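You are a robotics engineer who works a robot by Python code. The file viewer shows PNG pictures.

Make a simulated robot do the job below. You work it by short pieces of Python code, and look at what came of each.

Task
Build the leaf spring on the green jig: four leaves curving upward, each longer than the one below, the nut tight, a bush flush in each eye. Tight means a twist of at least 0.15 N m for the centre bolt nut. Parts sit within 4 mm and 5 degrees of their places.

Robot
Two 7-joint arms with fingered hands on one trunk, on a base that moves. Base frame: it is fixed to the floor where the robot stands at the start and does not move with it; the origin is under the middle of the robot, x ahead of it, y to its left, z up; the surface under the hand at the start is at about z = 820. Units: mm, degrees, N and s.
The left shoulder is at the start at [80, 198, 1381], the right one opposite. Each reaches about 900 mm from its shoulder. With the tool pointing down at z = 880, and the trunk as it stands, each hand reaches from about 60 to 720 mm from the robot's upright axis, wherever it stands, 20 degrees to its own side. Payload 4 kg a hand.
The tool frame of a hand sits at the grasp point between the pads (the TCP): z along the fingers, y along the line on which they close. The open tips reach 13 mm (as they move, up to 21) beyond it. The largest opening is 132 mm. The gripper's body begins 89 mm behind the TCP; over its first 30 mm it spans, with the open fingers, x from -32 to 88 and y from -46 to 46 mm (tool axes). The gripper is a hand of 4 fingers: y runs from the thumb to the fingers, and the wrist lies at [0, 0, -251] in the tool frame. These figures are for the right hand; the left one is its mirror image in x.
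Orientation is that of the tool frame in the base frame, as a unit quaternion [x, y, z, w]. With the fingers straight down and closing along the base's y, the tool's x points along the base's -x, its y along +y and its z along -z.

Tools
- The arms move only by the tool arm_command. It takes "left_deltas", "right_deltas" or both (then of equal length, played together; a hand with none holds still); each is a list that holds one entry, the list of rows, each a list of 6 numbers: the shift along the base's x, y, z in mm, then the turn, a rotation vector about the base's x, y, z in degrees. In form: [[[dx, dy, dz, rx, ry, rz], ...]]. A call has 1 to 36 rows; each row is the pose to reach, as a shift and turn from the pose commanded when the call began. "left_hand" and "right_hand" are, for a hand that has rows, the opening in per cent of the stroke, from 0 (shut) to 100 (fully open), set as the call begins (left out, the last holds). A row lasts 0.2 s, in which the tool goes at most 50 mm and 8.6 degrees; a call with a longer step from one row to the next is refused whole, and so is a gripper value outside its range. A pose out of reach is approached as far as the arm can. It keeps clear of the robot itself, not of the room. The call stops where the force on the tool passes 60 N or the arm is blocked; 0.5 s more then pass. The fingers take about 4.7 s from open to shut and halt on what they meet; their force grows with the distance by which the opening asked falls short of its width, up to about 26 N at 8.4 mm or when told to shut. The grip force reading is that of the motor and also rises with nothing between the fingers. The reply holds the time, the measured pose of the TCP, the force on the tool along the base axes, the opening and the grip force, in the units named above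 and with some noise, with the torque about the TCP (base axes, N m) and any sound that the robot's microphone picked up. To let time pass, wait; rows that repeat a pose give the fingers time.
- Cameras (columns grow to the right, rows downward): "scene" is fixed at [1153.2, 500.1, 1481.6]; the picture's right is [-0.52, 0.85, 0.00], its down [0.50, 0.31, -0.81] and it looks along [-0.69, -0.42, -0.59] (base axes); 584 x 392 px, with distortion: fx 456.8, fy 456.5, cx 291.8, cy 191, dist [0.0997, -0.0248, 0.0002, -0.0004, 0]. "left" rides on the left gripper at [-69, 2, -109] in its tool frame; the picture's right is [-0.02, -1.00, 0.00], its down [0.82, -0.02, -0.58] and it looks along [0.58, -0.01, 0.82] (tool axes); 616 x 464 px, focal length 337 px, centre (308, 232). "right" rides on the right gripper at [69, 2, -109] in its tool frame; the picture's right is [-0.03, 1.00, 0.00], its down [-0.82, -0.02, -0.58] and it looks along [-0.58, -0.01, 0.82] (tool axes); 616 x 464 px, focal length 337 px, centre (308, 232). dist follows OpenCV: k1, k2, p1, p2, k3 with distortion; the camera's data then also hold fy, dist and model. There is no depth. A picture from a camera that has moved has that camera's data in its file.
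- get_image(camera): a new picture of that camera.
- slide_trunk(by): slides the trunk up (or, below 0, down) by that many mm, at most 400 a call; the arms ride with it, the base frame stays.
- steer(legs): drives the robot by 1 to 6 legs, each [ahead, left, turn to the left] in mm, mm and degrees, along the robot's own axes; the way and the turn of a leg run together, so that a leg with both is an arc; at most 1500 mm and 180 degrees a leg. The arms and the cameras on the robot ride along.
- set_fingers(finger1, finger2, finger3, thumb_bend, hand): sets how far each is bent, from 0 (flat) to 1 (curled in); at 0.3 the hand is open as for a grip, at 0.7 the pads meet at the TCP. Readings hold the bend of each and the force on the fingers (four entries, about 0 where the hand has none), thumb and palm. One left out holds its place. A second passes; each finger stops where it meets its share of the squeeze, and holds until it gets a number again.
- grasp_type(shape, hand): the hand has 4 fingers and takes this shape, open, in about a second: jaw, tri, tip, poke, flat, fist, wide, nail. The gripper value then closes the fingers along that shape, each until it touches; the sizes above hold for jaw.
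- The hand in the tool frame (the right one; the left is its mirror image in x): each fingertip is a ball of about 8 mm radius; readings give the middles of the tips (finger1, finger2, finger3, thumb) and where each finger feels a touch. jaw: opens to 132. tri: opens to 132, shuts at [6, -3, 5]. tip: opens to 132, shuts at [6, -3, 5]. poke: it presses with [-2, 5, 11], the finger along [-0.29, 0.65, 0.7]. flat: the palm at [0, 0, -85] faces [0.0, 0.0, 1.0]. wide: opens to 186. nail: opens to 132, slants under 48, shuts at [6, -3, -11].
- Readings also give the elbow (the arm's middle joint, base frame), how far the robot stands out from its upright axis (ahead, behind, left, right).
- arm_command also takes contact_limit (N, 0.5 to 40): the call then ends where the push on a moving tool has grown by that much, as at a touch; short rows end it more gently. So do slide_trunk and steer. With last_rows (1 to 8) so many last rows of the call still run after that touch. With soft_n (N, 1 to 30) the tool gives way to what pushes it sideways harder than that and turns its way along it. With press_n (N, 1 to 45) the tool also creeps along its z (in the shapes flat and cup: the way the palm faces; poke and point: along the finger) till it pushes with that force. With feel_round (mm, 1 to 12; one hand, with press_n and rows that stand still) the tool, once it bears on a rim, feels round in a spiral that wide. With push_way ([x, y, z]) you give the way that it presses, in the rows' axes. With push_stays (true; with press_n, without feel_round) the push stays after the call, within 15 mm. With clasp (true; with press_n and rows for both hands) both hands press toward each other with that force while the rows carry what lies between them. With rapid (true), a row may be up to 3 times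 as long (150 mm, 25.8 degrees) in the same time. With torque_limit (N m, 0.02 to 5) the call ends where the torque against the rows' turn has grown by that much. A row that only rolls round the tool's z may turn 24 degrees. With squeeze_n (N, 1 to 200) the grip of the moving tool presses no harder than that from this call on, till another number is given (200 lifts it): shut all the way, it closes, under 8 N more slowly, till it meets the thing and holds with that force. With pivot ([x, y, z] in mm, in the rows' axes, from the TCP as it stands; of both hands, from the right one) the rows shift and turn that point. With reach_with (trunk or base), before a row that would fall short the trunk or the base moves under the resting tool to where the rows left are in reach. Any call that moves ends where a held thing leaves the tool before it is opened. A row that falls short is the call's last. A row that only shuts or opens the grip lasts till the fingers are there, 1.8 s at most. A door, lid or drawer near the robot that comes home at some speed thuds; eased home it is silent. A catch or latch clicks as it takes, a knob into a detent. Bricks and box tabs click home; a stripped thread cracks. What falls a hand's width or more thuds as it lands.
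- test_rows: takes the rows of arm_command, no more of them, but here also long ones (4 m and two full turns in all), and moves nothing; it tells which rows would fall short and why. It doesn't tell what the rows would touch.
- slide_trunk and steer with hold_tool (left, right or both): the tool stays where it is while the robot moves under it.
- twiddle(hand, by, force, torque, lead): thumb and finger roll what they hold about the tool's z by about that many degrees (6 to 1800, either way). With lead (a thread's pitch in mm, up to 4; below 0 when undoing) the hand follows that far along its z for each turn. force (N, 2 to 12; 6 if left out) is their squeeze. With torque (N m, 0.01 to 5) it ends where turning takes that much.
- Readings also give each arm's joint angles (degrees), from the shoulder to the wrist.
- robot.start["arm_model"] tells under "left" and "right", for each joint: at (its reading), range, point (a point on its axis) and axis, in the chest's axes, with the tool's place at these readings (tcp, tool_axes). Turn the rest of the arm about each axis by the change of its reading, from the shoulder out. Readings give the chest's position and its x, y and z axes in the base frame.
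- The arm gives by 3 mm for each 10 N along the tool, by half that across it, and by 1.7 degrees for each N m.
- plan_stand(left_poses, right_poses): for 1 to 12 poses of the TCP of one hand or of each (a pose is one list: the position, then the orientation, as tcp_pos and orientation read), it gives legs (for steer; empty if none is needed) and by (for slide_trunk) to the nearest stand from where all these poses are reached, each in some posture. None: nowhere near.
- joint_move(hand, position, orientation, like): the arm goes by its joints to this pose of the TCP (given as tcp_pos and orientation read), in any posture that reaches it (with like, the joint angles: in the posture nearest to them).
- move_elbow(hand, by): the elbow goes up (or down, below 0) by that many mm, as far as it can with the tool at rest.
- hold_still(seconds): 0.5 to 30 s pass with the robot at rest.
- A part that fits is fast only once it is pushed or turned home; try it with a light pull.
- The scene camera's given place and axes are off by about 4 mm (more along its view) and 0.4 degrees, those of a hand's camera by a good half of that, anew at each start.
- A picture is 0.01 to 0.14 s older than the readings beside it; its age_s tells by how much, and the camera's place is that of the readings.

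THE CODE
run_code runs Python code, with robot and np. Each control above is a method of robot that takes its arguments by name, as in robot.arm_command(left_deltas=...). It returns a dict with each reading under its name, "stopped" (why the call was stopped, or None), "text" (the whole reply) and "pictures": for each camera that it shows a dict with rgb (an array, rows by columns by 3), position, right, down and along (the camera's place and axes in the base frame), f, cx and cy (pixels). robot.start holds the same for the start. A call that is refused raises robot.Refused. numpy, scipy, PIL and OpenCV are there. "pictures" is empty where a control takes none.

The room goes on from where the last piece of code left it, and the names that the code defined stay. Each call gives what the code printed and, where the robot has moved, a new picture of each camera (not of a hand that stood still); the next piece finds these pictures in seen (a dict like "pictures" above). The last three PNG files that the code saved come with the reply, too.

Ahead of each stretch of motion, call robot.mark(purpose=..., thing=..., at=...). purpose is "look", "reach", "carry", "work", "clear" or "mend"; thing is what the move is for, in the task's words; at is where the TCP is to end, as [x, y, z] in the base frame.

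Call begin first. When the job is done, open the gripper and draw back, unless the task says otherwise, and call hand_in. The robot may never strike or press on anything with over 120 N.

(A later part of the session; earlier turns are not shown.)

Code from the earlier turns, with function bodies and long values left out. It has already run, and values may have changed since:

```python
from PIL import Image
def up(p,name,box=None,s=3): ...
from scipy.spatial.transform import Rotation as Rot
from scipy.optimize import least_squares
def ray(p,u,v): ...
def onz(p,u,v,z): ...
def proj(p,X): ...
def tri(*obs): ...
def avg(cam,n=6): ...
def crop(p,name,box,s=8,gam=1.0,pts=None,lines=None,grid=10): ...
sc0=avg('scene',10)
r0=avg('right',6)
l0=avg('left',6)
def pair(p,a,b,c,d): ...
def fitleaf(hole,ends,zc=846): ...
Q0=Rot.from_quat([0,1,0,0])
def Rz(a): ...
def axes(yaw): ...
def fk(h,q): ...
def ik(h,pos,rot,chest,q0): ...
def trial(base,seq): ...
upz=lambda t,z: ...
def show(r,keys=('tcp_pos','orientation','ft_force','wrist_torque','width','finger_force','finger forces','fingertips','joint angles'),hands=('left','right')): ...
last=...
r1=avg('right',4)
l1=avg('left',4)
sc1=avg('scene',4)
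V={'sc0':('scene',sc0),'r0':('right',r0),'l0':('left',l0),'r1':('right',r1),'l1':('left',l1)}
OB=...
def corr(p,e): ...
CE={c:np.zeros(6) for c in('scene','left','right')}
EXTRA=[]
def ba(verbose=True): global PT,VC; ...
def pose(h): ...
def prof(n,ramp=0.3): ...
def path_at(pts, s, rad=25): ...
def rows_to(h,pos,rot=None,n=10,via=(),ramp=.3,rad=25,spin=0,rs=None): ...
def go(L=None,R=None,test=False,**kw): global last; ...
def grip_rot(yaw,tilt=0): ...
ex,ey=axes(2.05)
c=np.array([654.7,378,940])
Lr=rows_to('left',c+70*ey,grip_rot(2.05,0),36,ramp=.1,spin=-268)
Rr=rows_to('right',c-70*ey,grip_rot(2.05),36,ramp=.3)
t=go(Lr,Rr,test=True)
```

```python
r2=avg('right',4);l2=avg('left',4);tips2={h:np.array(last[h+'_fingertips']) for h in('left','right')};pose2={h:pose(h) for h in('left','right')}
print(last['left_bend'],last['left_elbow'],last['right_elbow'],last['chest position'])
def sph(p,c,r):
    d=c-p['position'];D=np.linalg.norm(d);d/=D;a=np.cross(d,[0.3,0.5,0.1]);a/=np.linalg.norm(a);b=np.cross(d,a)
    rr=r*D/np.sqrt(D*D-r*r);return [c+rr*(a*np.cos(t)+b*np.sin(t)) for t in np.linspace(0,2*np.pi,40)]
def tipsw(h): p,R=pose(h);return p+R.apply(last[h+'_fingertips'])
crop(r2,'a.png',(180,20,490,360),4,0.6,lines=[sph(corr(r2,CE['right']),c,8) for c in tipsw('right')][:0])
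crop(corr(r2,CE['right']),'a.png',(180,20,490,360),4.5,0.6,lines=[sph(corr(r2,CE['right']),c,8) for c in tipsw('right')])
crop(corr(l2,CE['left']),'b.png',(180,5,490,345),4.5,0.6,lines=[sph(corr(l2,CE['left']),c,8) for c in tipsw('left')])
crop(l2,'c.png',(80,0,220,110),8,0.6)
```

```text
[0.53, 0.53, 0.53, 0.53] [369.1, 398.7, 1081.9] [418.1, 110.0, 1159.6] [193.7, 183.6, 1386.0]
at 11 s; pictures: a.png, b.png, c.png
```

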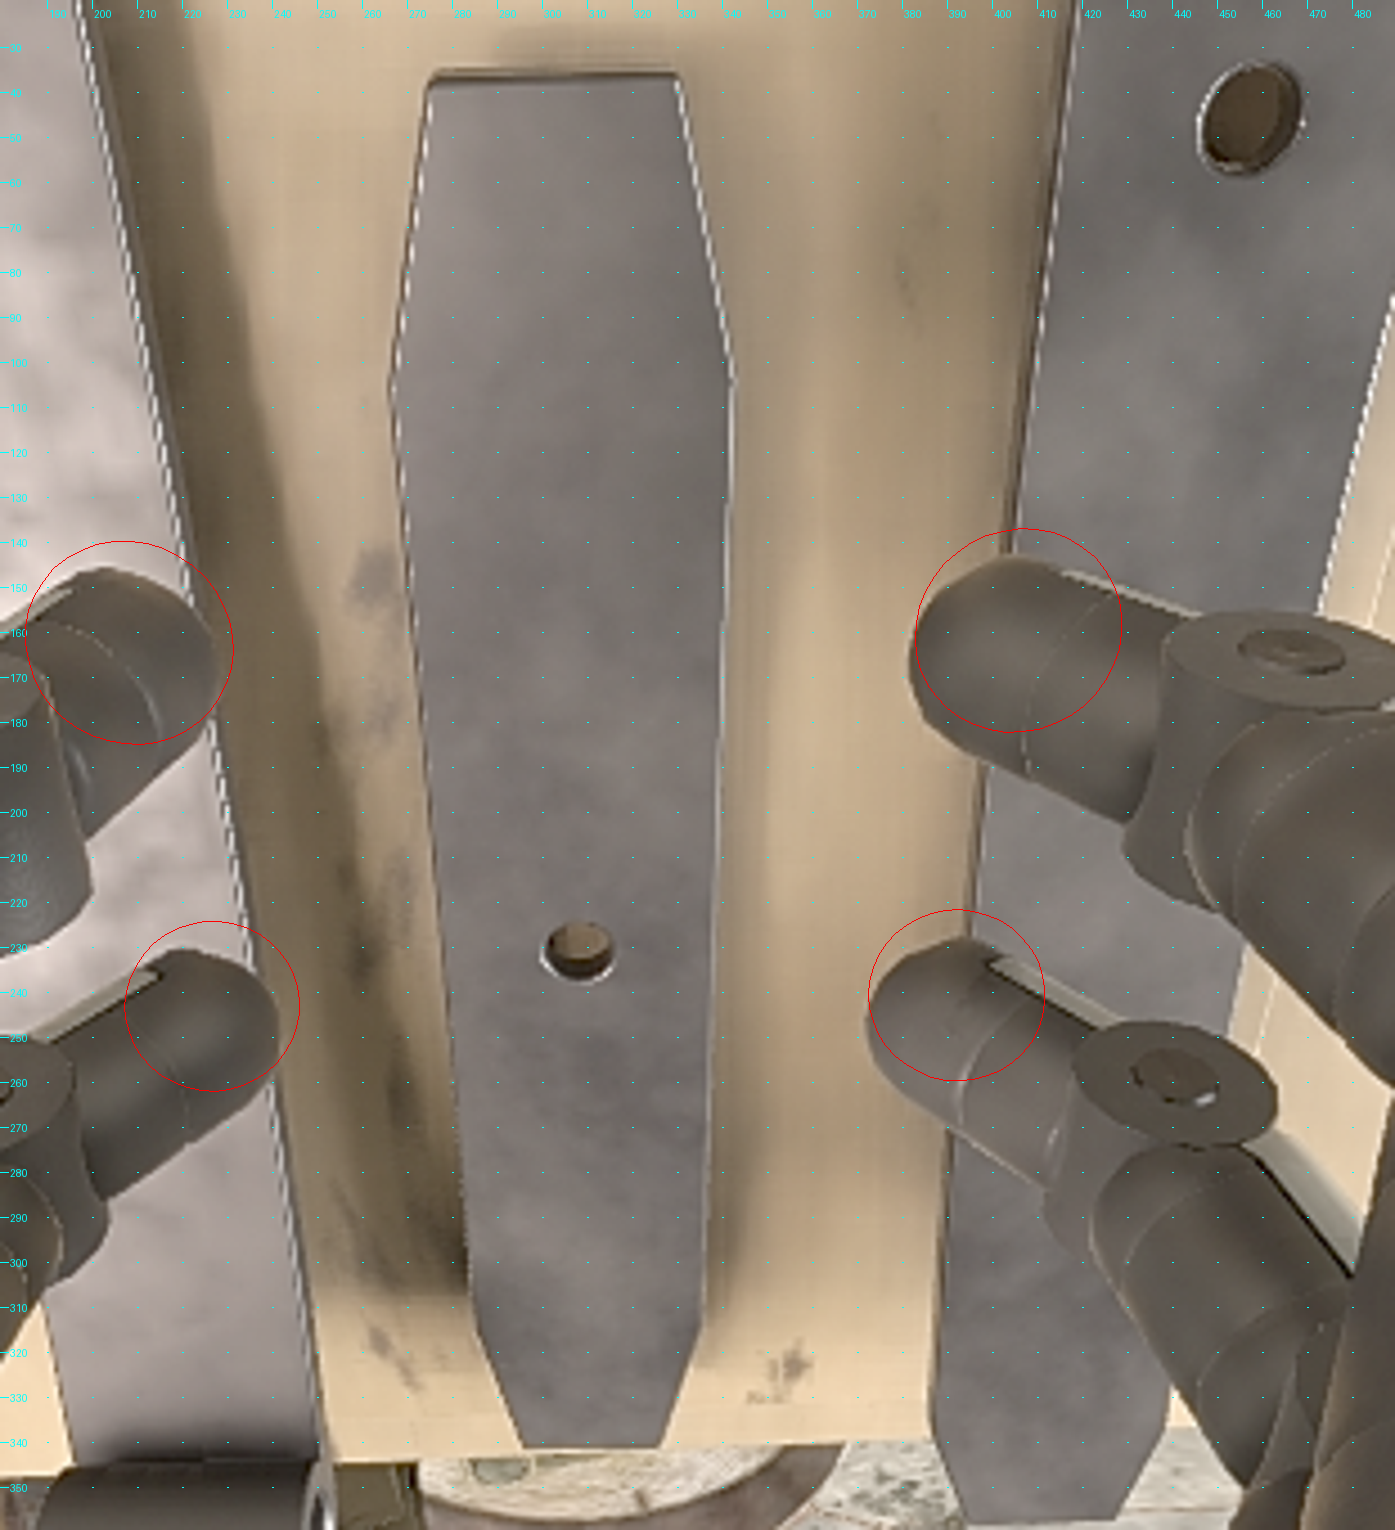

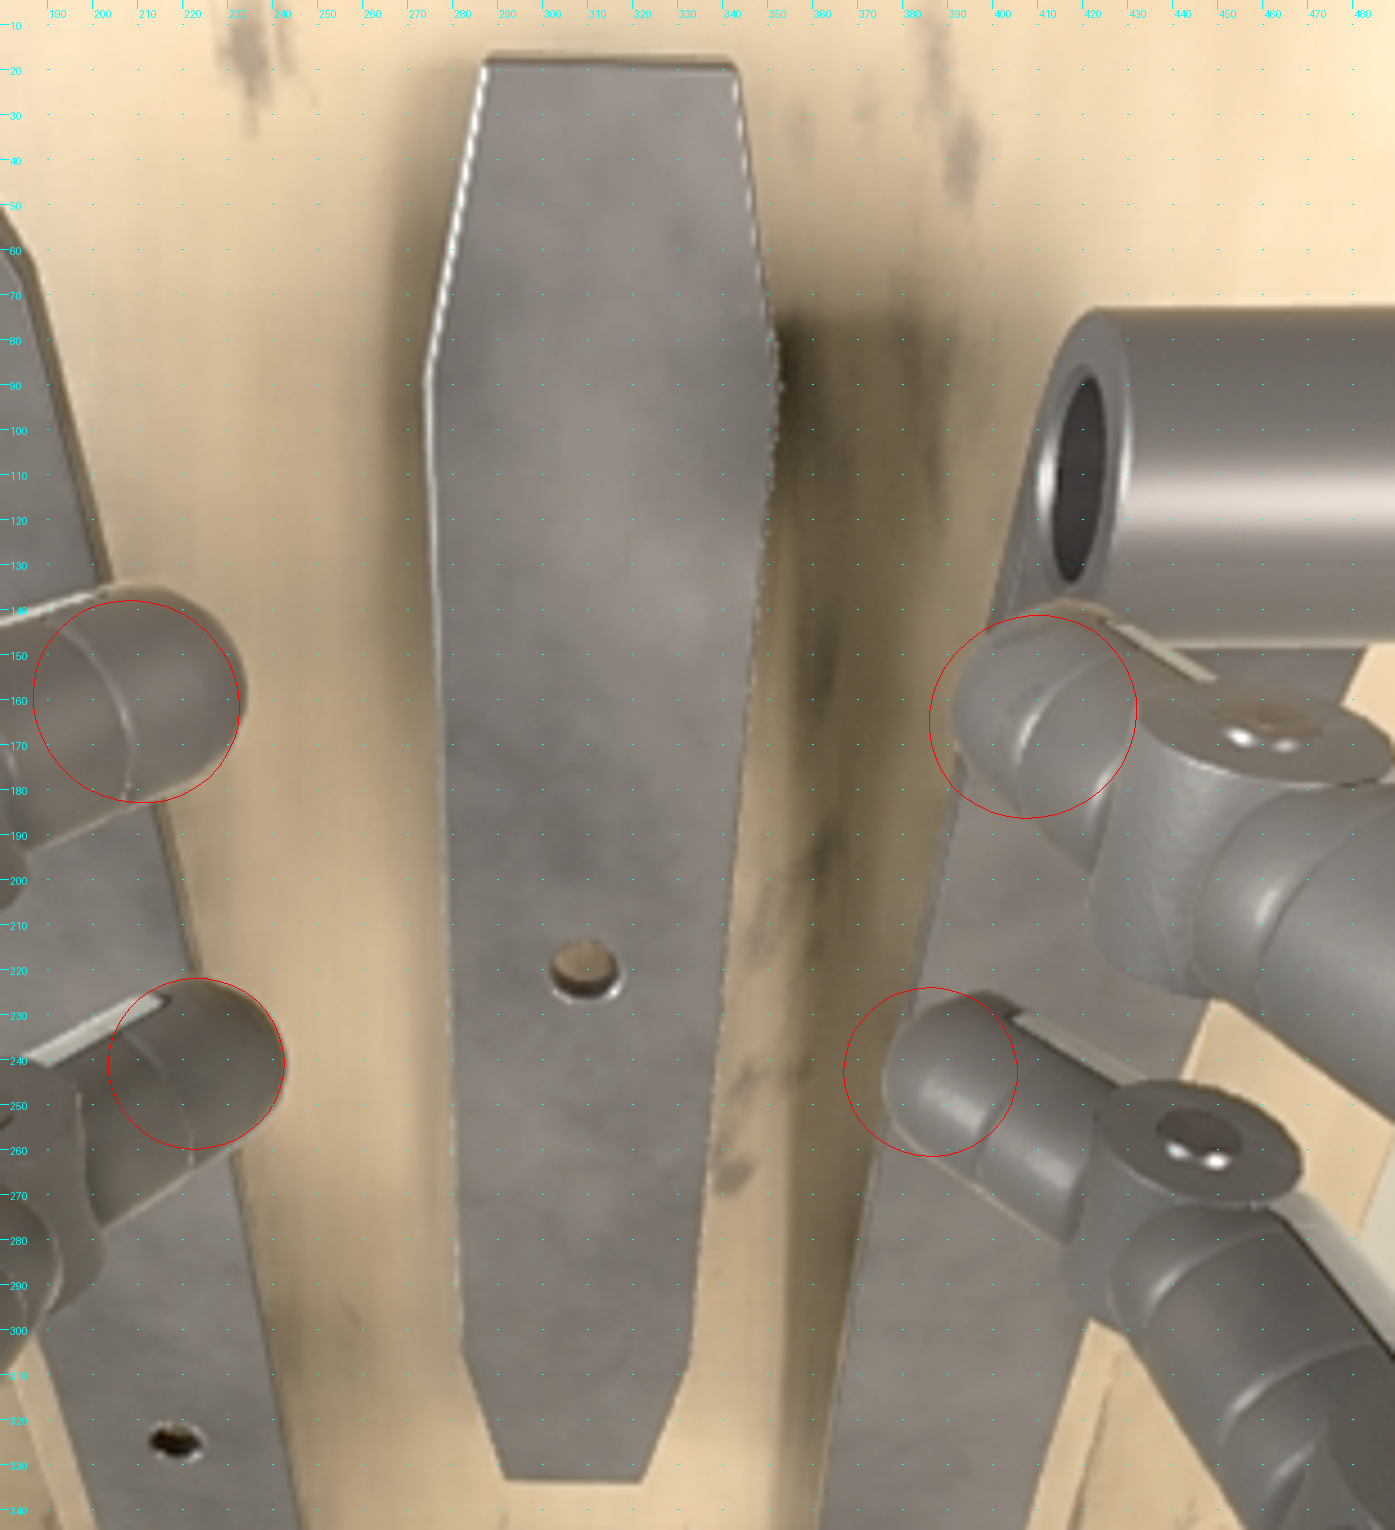

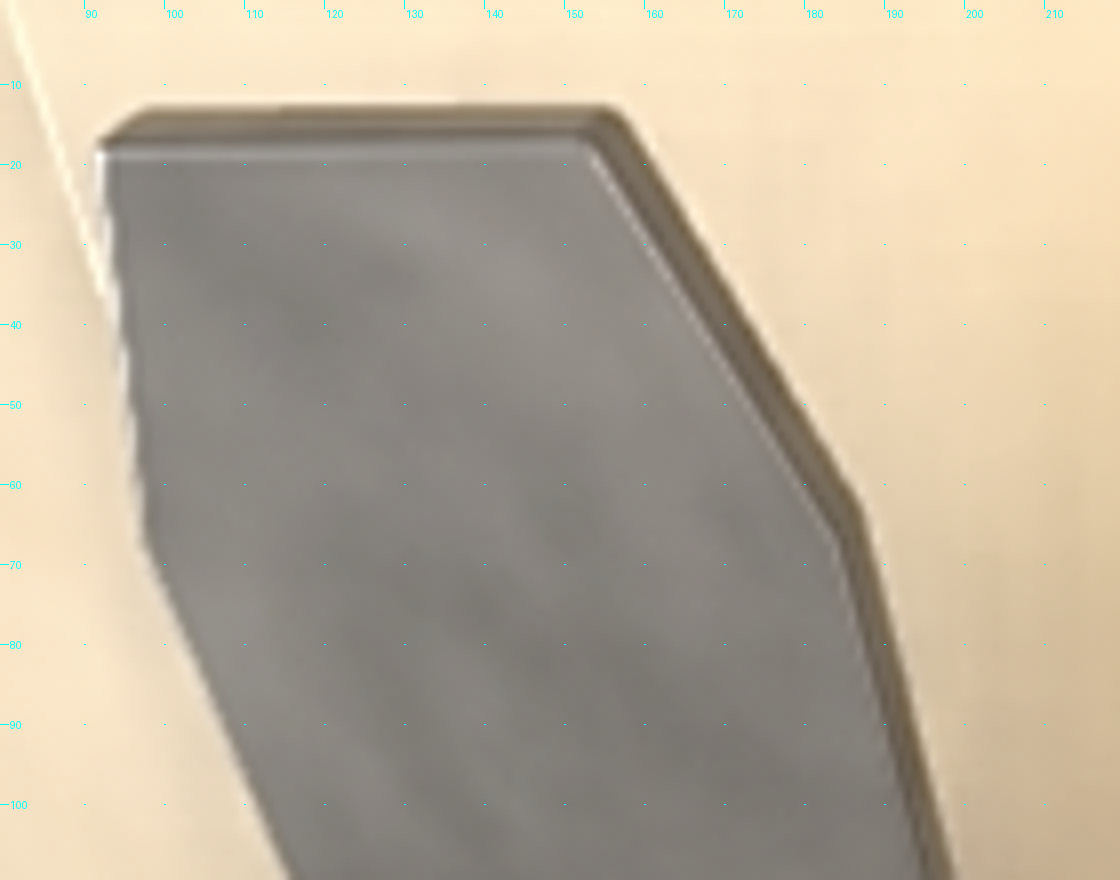

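```python
V['r2']=('right',r2);V['l2']=('left',l2)
def add(v,d):
    for k,uv in d.items(): OB.setdefault(k,{})[v]=uv
add('r2',{'h1':(308,231),'h3':(457.3,45.7),'l1Rf':(274.6,38),'l1Rn':(330.3,36.5),'l1Lf':(295.8,341.3),'l1Ln':(326.6,341.2),'l3Lf':(394.8,358),'l3Ln':(427.2,357),'l1Rf2':(266,105),'l1Rn2':(342.7,103.5),'l1Lf2':(284.7,313.7),'l1Ln2':(335.7,313.5)})
add('l2',{'h1':(309.5,220.2),'h3':(218.4,325),'l1Ln':(286.7,18.3),'l1Lf':(343.2,19.3),'l1Rn':(291.4,333.8),'l1Rf':(322.2,334.2),'l3Ln':(91.5,17.8),'l3Lf':(153.3,17),'l3Lf2':(184.3,67.3),'l3Ln2':(97.3,67.5),'l1Ln2':(274,87.5),'l1Lf2':(353,89),'l1Rn2':(281.7,306),'l1Rf2':(333,306.5)})
TIPOB=[]
for h,p,off in (('right',r2,{1:(-2.3,4.3),-1:(-2.6,4.3)}),('left',l2,{-1:(3.4,-4),1:(4,-1)})):
    P_,R_=pose2[h]
    for sgn,o in off.items():
        tt=tips2[h][np.sign(tips2[h][:,0])==sgn];W=P_+R_.apply(tt)
        TIPOB.append((h,p,W,proj(corr(p,CE[h]),W).mean(0)+o))
EXTRA[:]=[lambda ce,X:np.concatenate([(proj(corr(p,ce[h]),W).mean(0)-uv)/1.3 for h,p,W,uv in TIPOB])]
ba()
```

```text
{'scene': array([ 0.84, -0.98, -2.83,  0.07, -0.09, -0.27]), 'left': array([-1.57,  1.32,  3.15, -0.04, -0.11,  0.16]), 'right': array([ 0.13, -1.06,  0.29,  0.05,  0.04, -0.22])}
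nut [ 501.21 -108.67  833.06] [1.12 0.93 1.66]
h2 [670.65  14.97 845.62] [0.95 0.82 1.29]
h3 [575.48 257.87 845.41] [0.47 0.46 0.95]
h4 [738.7  176.68 845.35] [0.88 0.72 1.17]
h1 [653.19 378.76 845.89] [0.43 0.49 0.91]
bolt [450.24 185.   905.27] [0.8  1.09 1.79]
screwNL [413.6  239.97 836.24] [1.04 0.84 2.31]
l3Rn [577.41  14.87 867.14] [0.76 0.72 1.19]
l3Rf [605.54  16.68 867.89] [0.8  0.74 1.21]
l3Rn2 [568.36  35.78 861.94] [0.73 0.68 1.2 ]
l3Rf2 [611.04  39.47 864.61] [0.87 0.72 1.34]
l3Ln [546.28 498.23 868.05] [0.6  0.53 1.07]
l3Lf [574.64 500.09 868.17] [0.53 0.53 1.07]
l3Lf2 [584.02 478.88 863.67] [0.71 0.54 1.84]
l3Ln2 [540.61 476.52 864.76] [1.27 0.59 2.25]
l1Ln [634.58 501.85 849.08] [0.46 0.54 1.09]
l1Rn [643.43 254.03 848.94] [0.46 0.49 0.97]
l1Rf [672.1  255.11 848.91] [0.47 0.5  0.98]
l2Ln [637.28 192.03 855.2 ] [0.7  0.6  1.19]
l2Lf [681.7  194.73 855.02] [0.78 0.65 1.15]
wallNL [416.19 214.94 890.  ] [0.99 1.01 2.16]
blockNL [414.86 223.4  858.39] [1.02 0.94 2.29]
plateNL [400.08 250.67 829.5 ] [1.15 0.82 2.43]
l1Lf [663.16 503.04 848.79] [0.5  0.57 1.1 ]
l1Rf2 [678.92 289.44 845.86] [0.47 0.52 0.99]
l1Rn2 [634.23 287.96 846.31] [0.46 0.5  0.99]
l1Lf2 [673.   469.42 844.88] [0.49 0.54 1.02]
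l1Ln2 [627.71 467.86 845.59] [0.47 0.52 1.03]
at 11 s; pictures: none, as the robot has not moved
```

```python
ex,ey=axes(2.07);g=PT['h1']-68*ey;g[2]=848
robot.mark(purpose='reach',thing='shortest leaf',at=list(g))
r=go(R=rows_to('right',g,grip_rot(2.07),9,ramp=.45));show(r,hands=['right']);print(g)
```

```text
t 12.9 stopped: None
  right {'tcp_pos': [654.9, 309.9, 849.0], 'orientation': [0.722, -0.692, -0.005, -0.001], 'ft_force': [-0.9, -0.8, 0.1], 'wrist_torque': [0.03, -0.03, -0.01], 'width': 55.2, 'finger_force': 0.0, 'finger forces': [0.1, 0.1, 1.0, 0.1, 0.0, 0.0], 'fingertips': [[17.7, 35.5, 5.9], [-18.0, 34.8, 4.8], [-18.2, -35.0, 5.0], [18.4, -35.8, 4.9]], 'joint angles': [-40.0, 17.0, 29.3, 44.2, 144.9, 109.9, 2.2]}
   right joints allow a turn about the tool's z of [170.0, -180.0]
[655.65 310.81 848.  ]
at 13 s; pictures: scene, right
```

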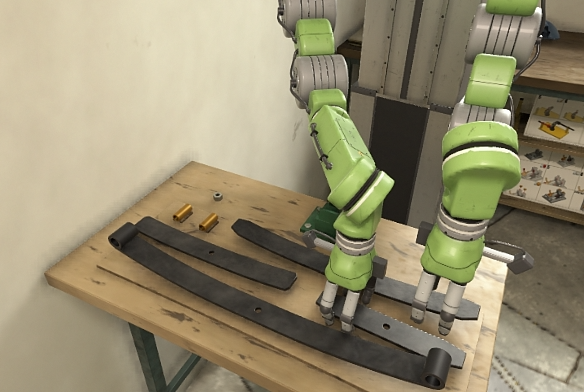

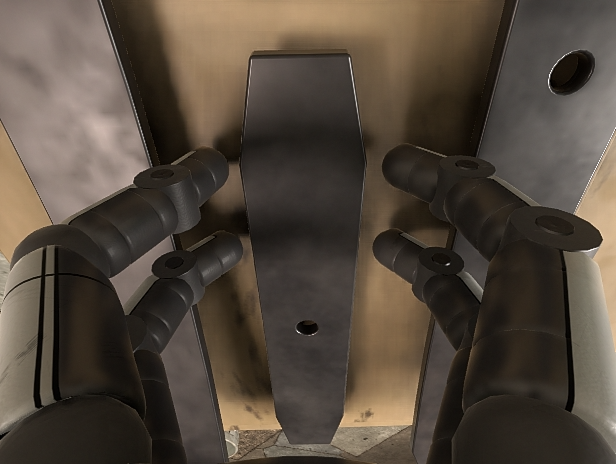

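```python
print(last['text'])
r3=avg('right',4);l3=avg('left',4);sc3=avg('scene',4)
crop(r3,'a.png',(130,30,420,350),4.5,0.5)
crop(l3,'b.png',(200,180,480,400),5,0.5)
d=np.abs(sc3['rgb'].astype(int)-sc1['rgb']).sum(2);Image.fromarray(np.clip(d*2,0,255).astype(np.uint8)).resize((1168,784)).save('c.png')
```

```text
time: 12.9
left_tcp_pos: [648.7, 445.3, 941.5]
left_orientation: [0.719, -0.695, -0.001, 0.002]
left_ft_force: [0.2, -0.8, 0.0]
left_wrist_torque: [0.0, -0.01, -0.01]
left_width: 55.6
left_finger_force: 0.0
left_shape: jaw
left_bend: [0.53, 0.53, 0.53, 0.53]
left_finger forces: [0.1, 0.0, 0.0, 0.1, 0.0, 0.0]
left_fingertips: [[-17.7, 35.2, 5.2], [18.0, 34.5, 4.4], [17.7, -34.6, 5.1], [-18.7, -36.8, 4.2]]
left_joint angles: [9.8, -2.8, 28.7, 92.3, 75.3, -165.1, -112.5]
left_elbow: [369.1, 398.7, 1081.9]
right_tcp_pos: [654.9, 309.9, 849.0]
right_orientation: [0.722, -0.692, -0.005, -0.001]
right_ft_force: [-0.9, -0.8, 0.1]
right_wrist_torque: [0.03, -0.03, -0.01]
right_width: 55.2
right_finger_force: 0.0
right_shape: jaw
right_bend: [0.54, 0.54, 0.54, 0.53]
right_finger forces: [0.1, 0.1, 1.0, 0.1, 0.0, 0.0]
right_fingertips: [[17.7, 35.5, 5.9], [-18.0, 34.8, 4.8], [-18.2, -35.0, 5.0], [18.4, -35.8, 4.9]]
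right_touch: [-, -, [-19.4, -52.2, -4.5], -]
right_joint angles: [-40.0, 17.0, 29.3, 44.2, 144.9, 109.9, 2.2]
right_elbow: [421.1, 111.6, 1134.7]
right joints allow a turn about the tool's z of: [170.0, -180.0]
trunk travel left (down, up): [-795.0, 45.0]
robot x, y, heading: [193.2, 182.7, 0.0]
stands out: [536.0, 275.0, 359.0, 292.0]
chest position: [193.7, 183.6, 1386.0]
chest axes: [[1.0, 0.0, -0.0021], [0.0, 1.0, -0.001], [0.0021, 0.001, 1.0]]
at 13 s; pictures: a.png, b.png, c.png
```

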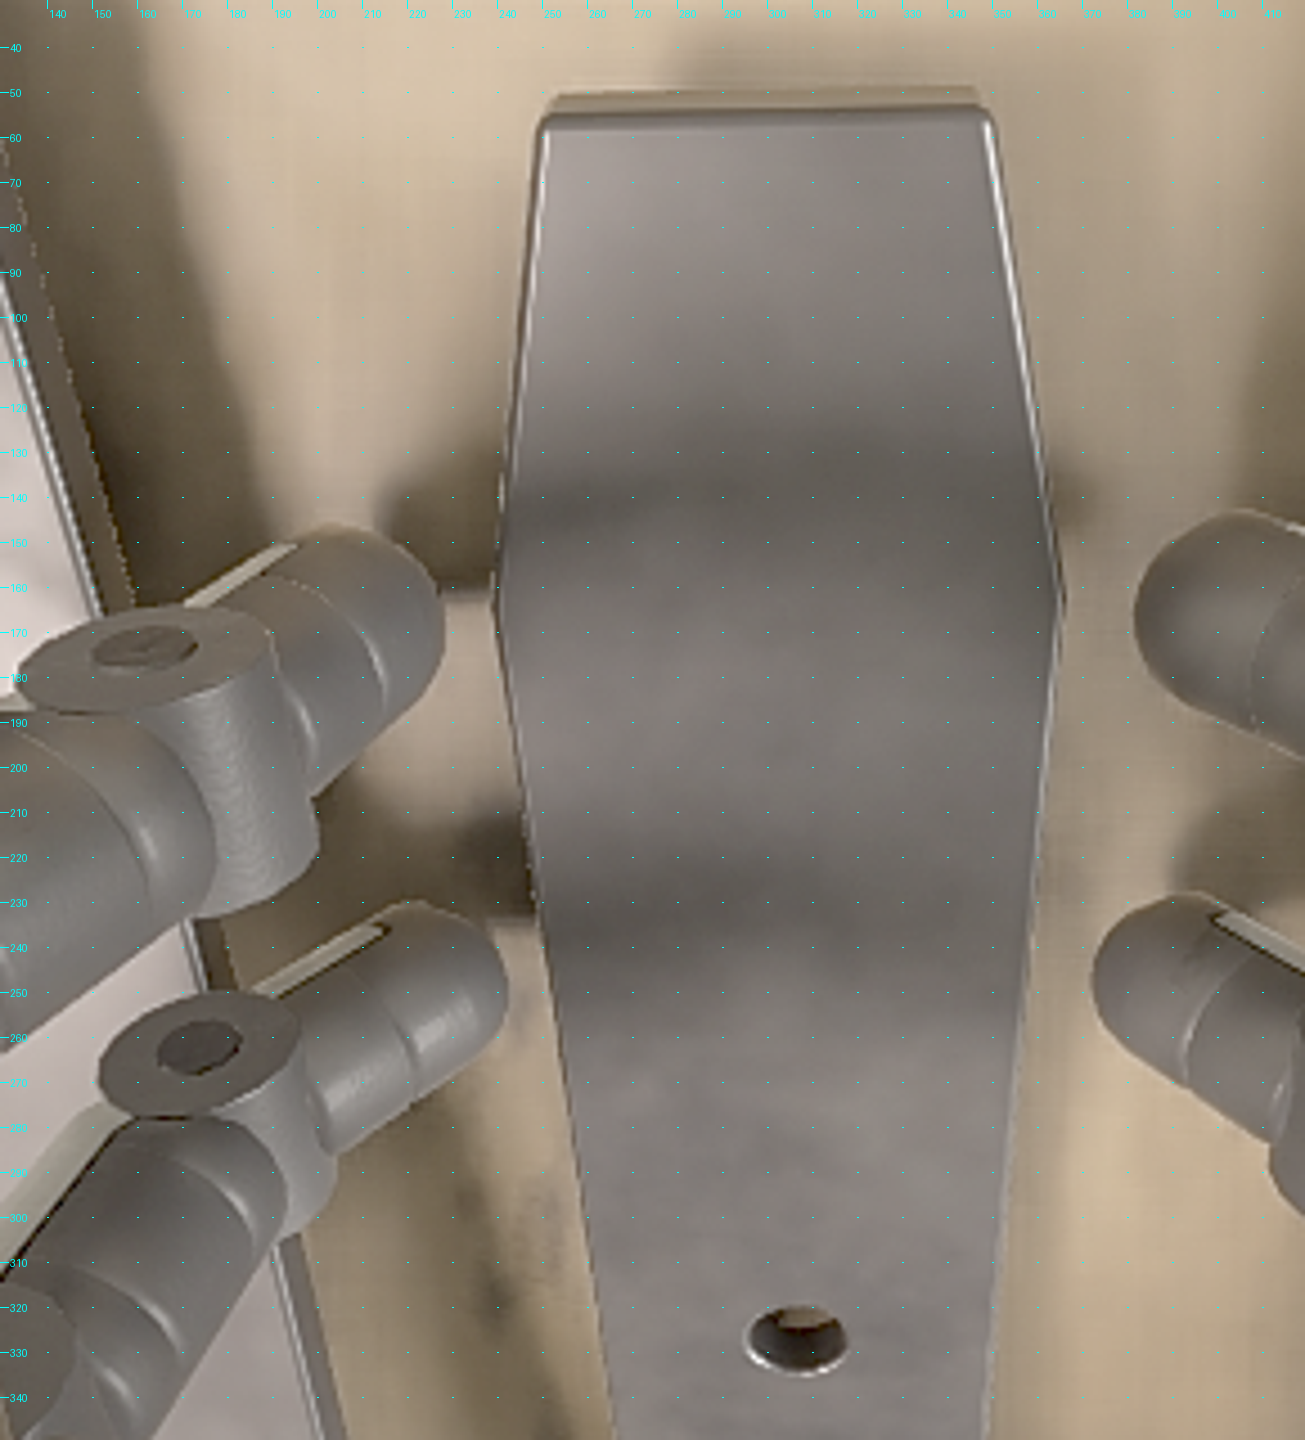

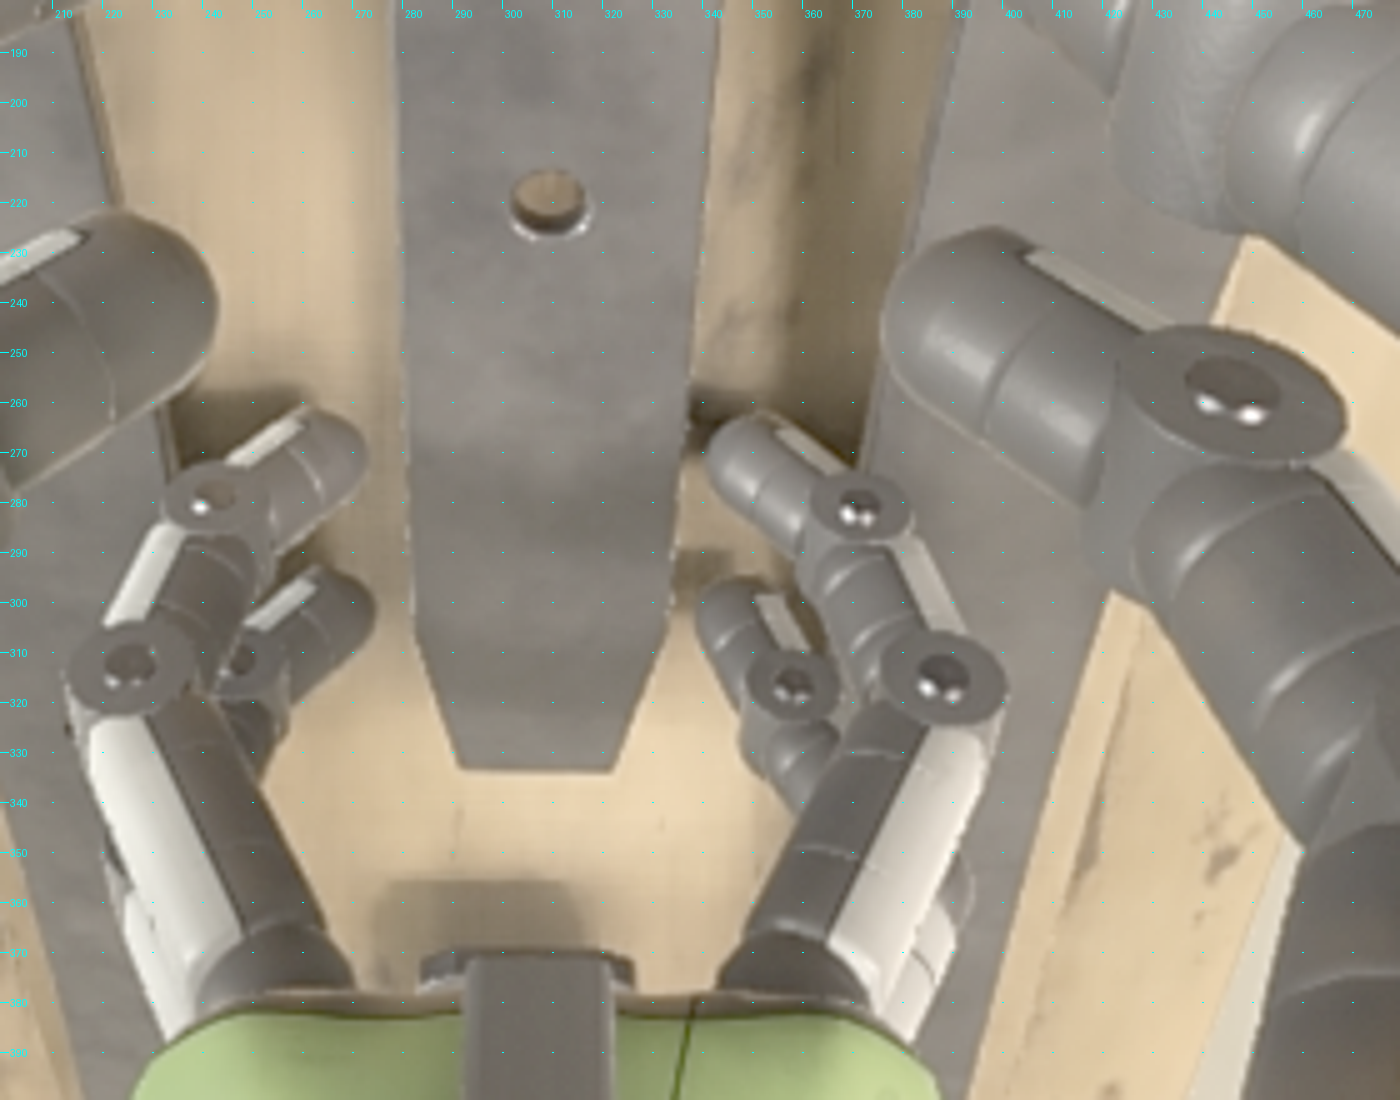

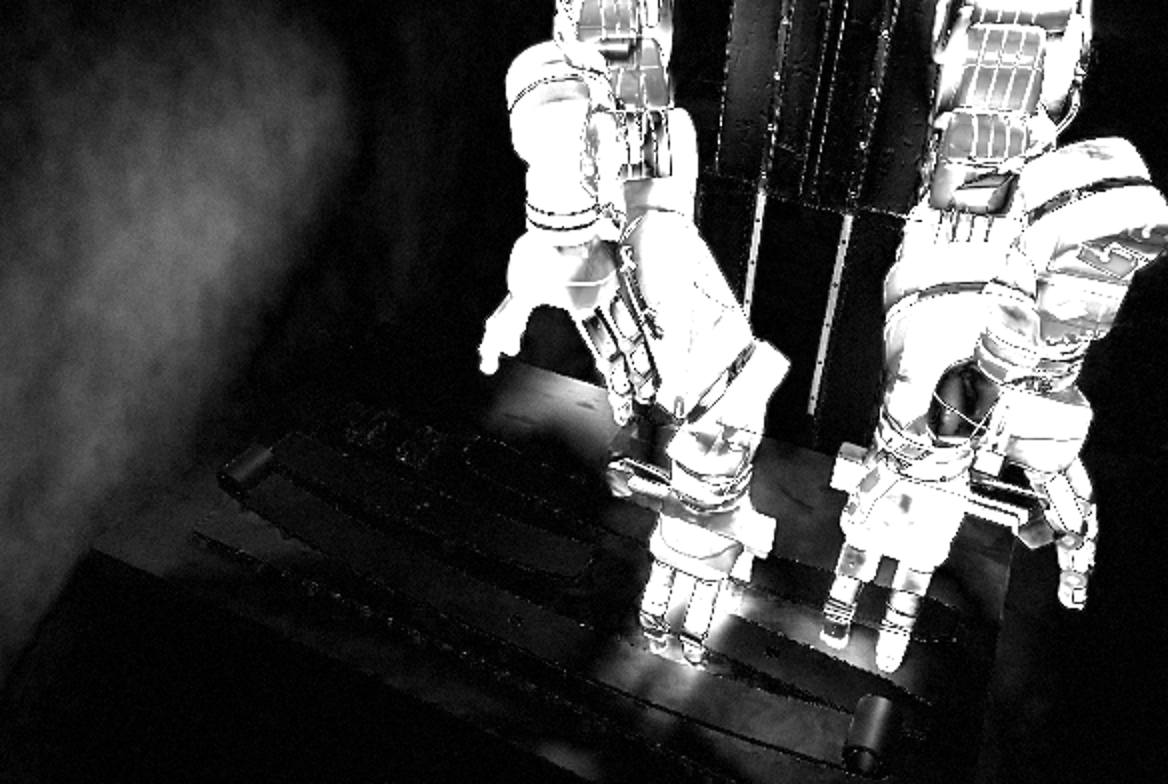

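```python
V['r3']=('right',r3)
add('r3',{'h1':(306.5,327.5),'l1Rf':(249.2,56.3),'l1Rn':(349.6,53.8),'l1Rf2':(238.8,164),'l1Rn2':(366,162)})
r=go(R=[[0,0,0,0,0,0],[0,.3,-.9,0,0,0],[0,.6,-1.7,0,0,0]]+[[0,.6,-1.7,0,0,0]]*3,right_hand=0);show(r,hands=['right']);print(r.get('right_touch'))
```

```text
t 15.0 stopped: None
  right {'tcp_pos': [655.2, 310.0, 847.9], 'orientation': [0.722, -0.692, -0.005, -0.001], 'ft_force': [-0.3, -1.0, 0.8], 'wrist_torque': [0.0, 0.01, -0.04], 'width': 40.6, 'finger_force': 25.4, 'finger forces': [23.8, 23.0, 21.8, 0.0, 24.8, 0.0], 'fingertips': [[17.6, 28.5, 4.0], [-18.1, 26.6, 4.3], [-18.1, -26.7, 3.3], [18.4, -27.7, 3.6]], 'joint angles': [-40.0, 17.2, 29.1, 44.0, 145.0, 109.7, 2.3]}
   right joints allow a turn about the tool's z of [170.0, -180.0]
[[17.7, 23.0, 4.9], [-17.8, 23.6, 4.0], [-18.0, -22.1, 3.9], [17.7, -22.5, 3.5]]
at 15 s; pictures: scene, right
```

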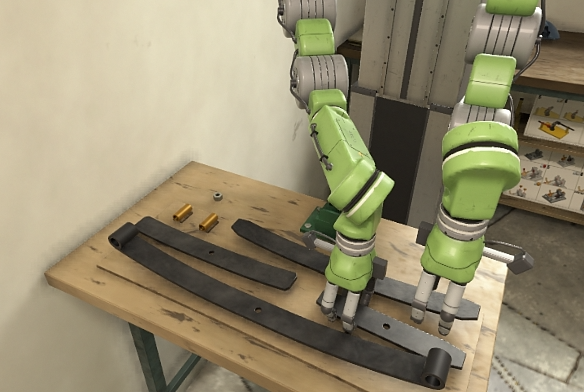

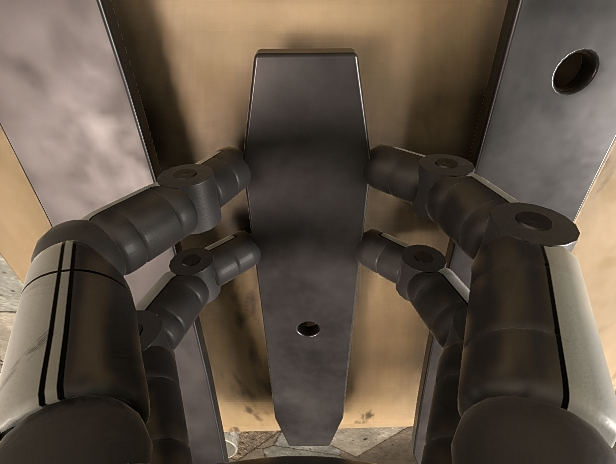

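```python
r4=seen['right']
robot.mark(purpose='carry',thing='shortest leaf',at=[455,117,866])
p,R=pose('right')
r=go(R=rows_to('right',p+[-2,0,32],None,6,ramp=.5));show(r,hands=['right']);print(r.get('right_touch'))
r5=avg('right',3);l5=avg('left',3)
crop(r5,'a.png',(200,30,420,464),3,0.5)
crop(l5,'b.png',(200,0,420,400),3,0.5)
```

```text
t 16.5 stopped: stopped in row 6 (right hand): the held thing left the tool; the commanded pose is now the measured one
  right {'tcp_pos': [653.6, 310.8, 877.4], 'orientation': [0.722, -0.692, -0.004, -0.002], 'ft_force': [0.4, 0.2, 0.2], 'wrist_torque': [0.0, 0.0, 0.0], 'width': 5.1, 'finger_force': 0.1, 'finger forces': [0.0, 0.1, 0.0, 0.0, 0.1, 0.0], 'fingertips': [[18.2, 9.7, 4.9], [-18.5, 10.9, 5.4], [-18.5, -11.9, 5.3], [18.0, -11.5, 5.0]], 'joint angles': [-40.3, 14.4, 34.3, 46.3, 141.4, 116.5, -1.1]}
   right joints allow a turn about the tool's z of [170.0, -180.0]
   stopped in row 6 (right hand) the held thing left the tool; the commanded pose is now the measured one
None
at 16 s; pictures: scene, right, a.png, b.png
```

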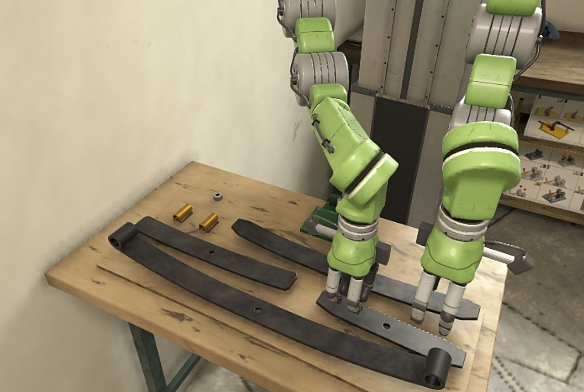

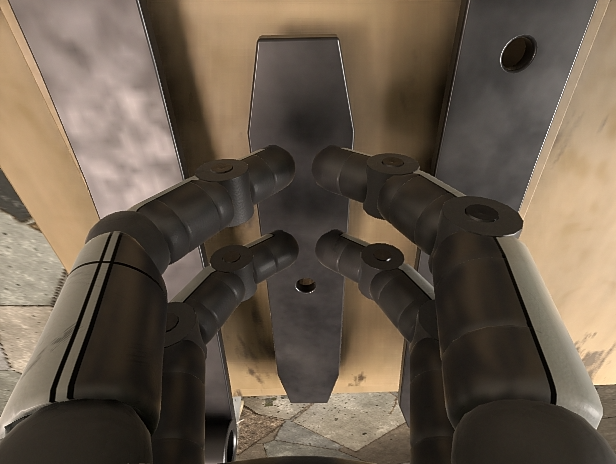

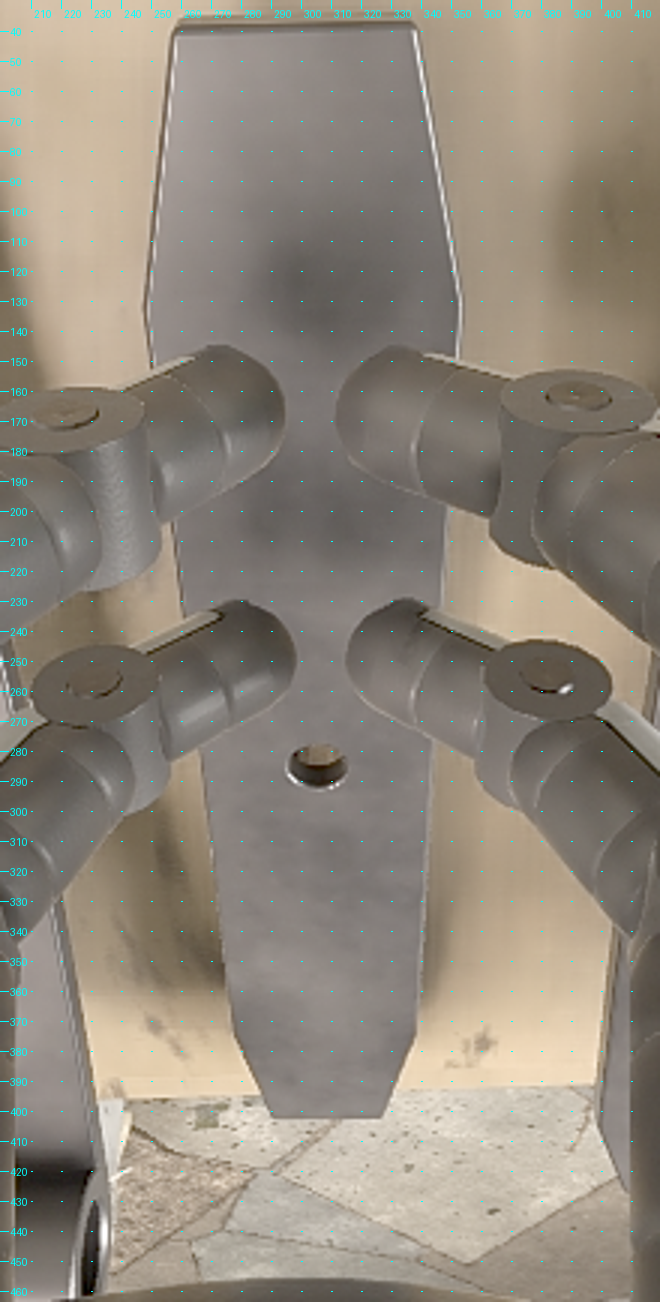

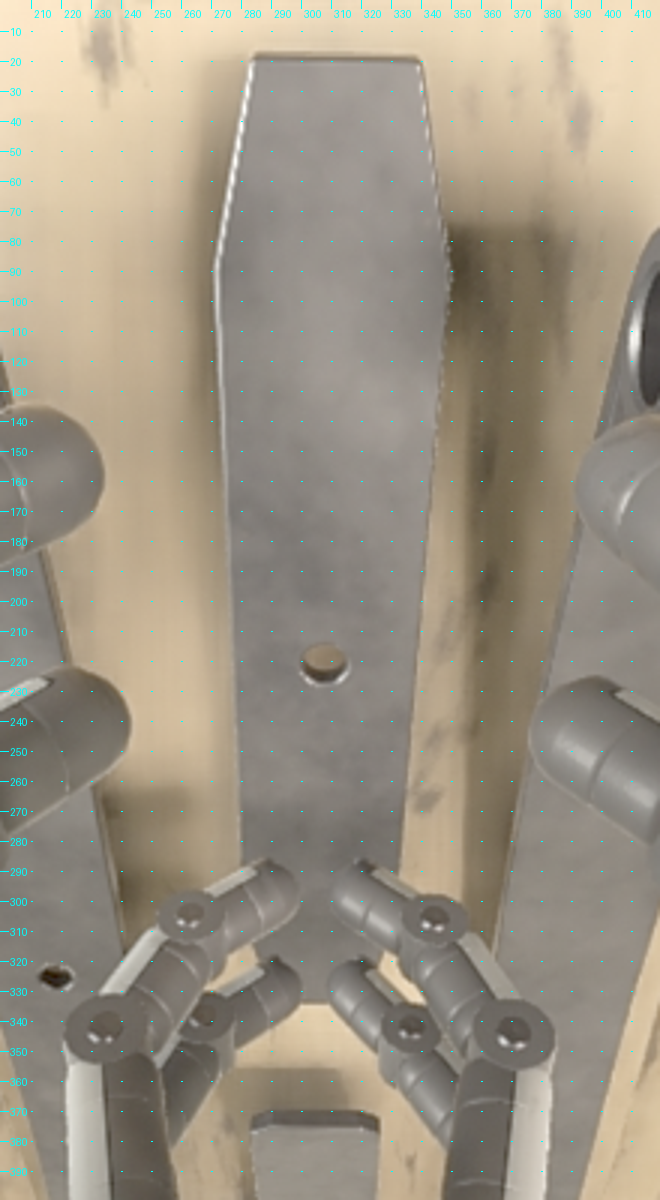

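```python
V['r5']=('right',r5)
crop(r3,'a.png',(460,0,616,130),6,0.5)
crop(r5,'b.png',(440,0,616,130),6,0.5)
crop(r4,'c.png',(180,30,440,350),4,0.5)
ba(['h1','l1Rf2','l1Rn2','l1Rn','h3'])
```

```text
{'scene': array([ 0.74, -0.79, -3.43,  0.07, -0.1 , -0.23]), 'left': array([-1.56,  1.24,  3.23, -0.04, -0.1 ,  0.17]), 'right': array([ 0.36, -1.  ,  0.32,  0.04, -0.02, -0.27])}
h3 [575.66 257.68 845.02] [0.43 0.42 0.91]
h1 [653.54 378.61 845.28] [0.39 0.46 0.82]
l1Rn [643.65 253.76 848.54] [0.4  0.43 0.92]
l1Rf2 [679.15 289.41 845.72] [0.41 0.48 0.9 ]
l1Rn2 [634.47 287.77 845.87] [0.39 0.44 0.9 ]
at 16 s; pictures: a.png, b.png, c.png
```

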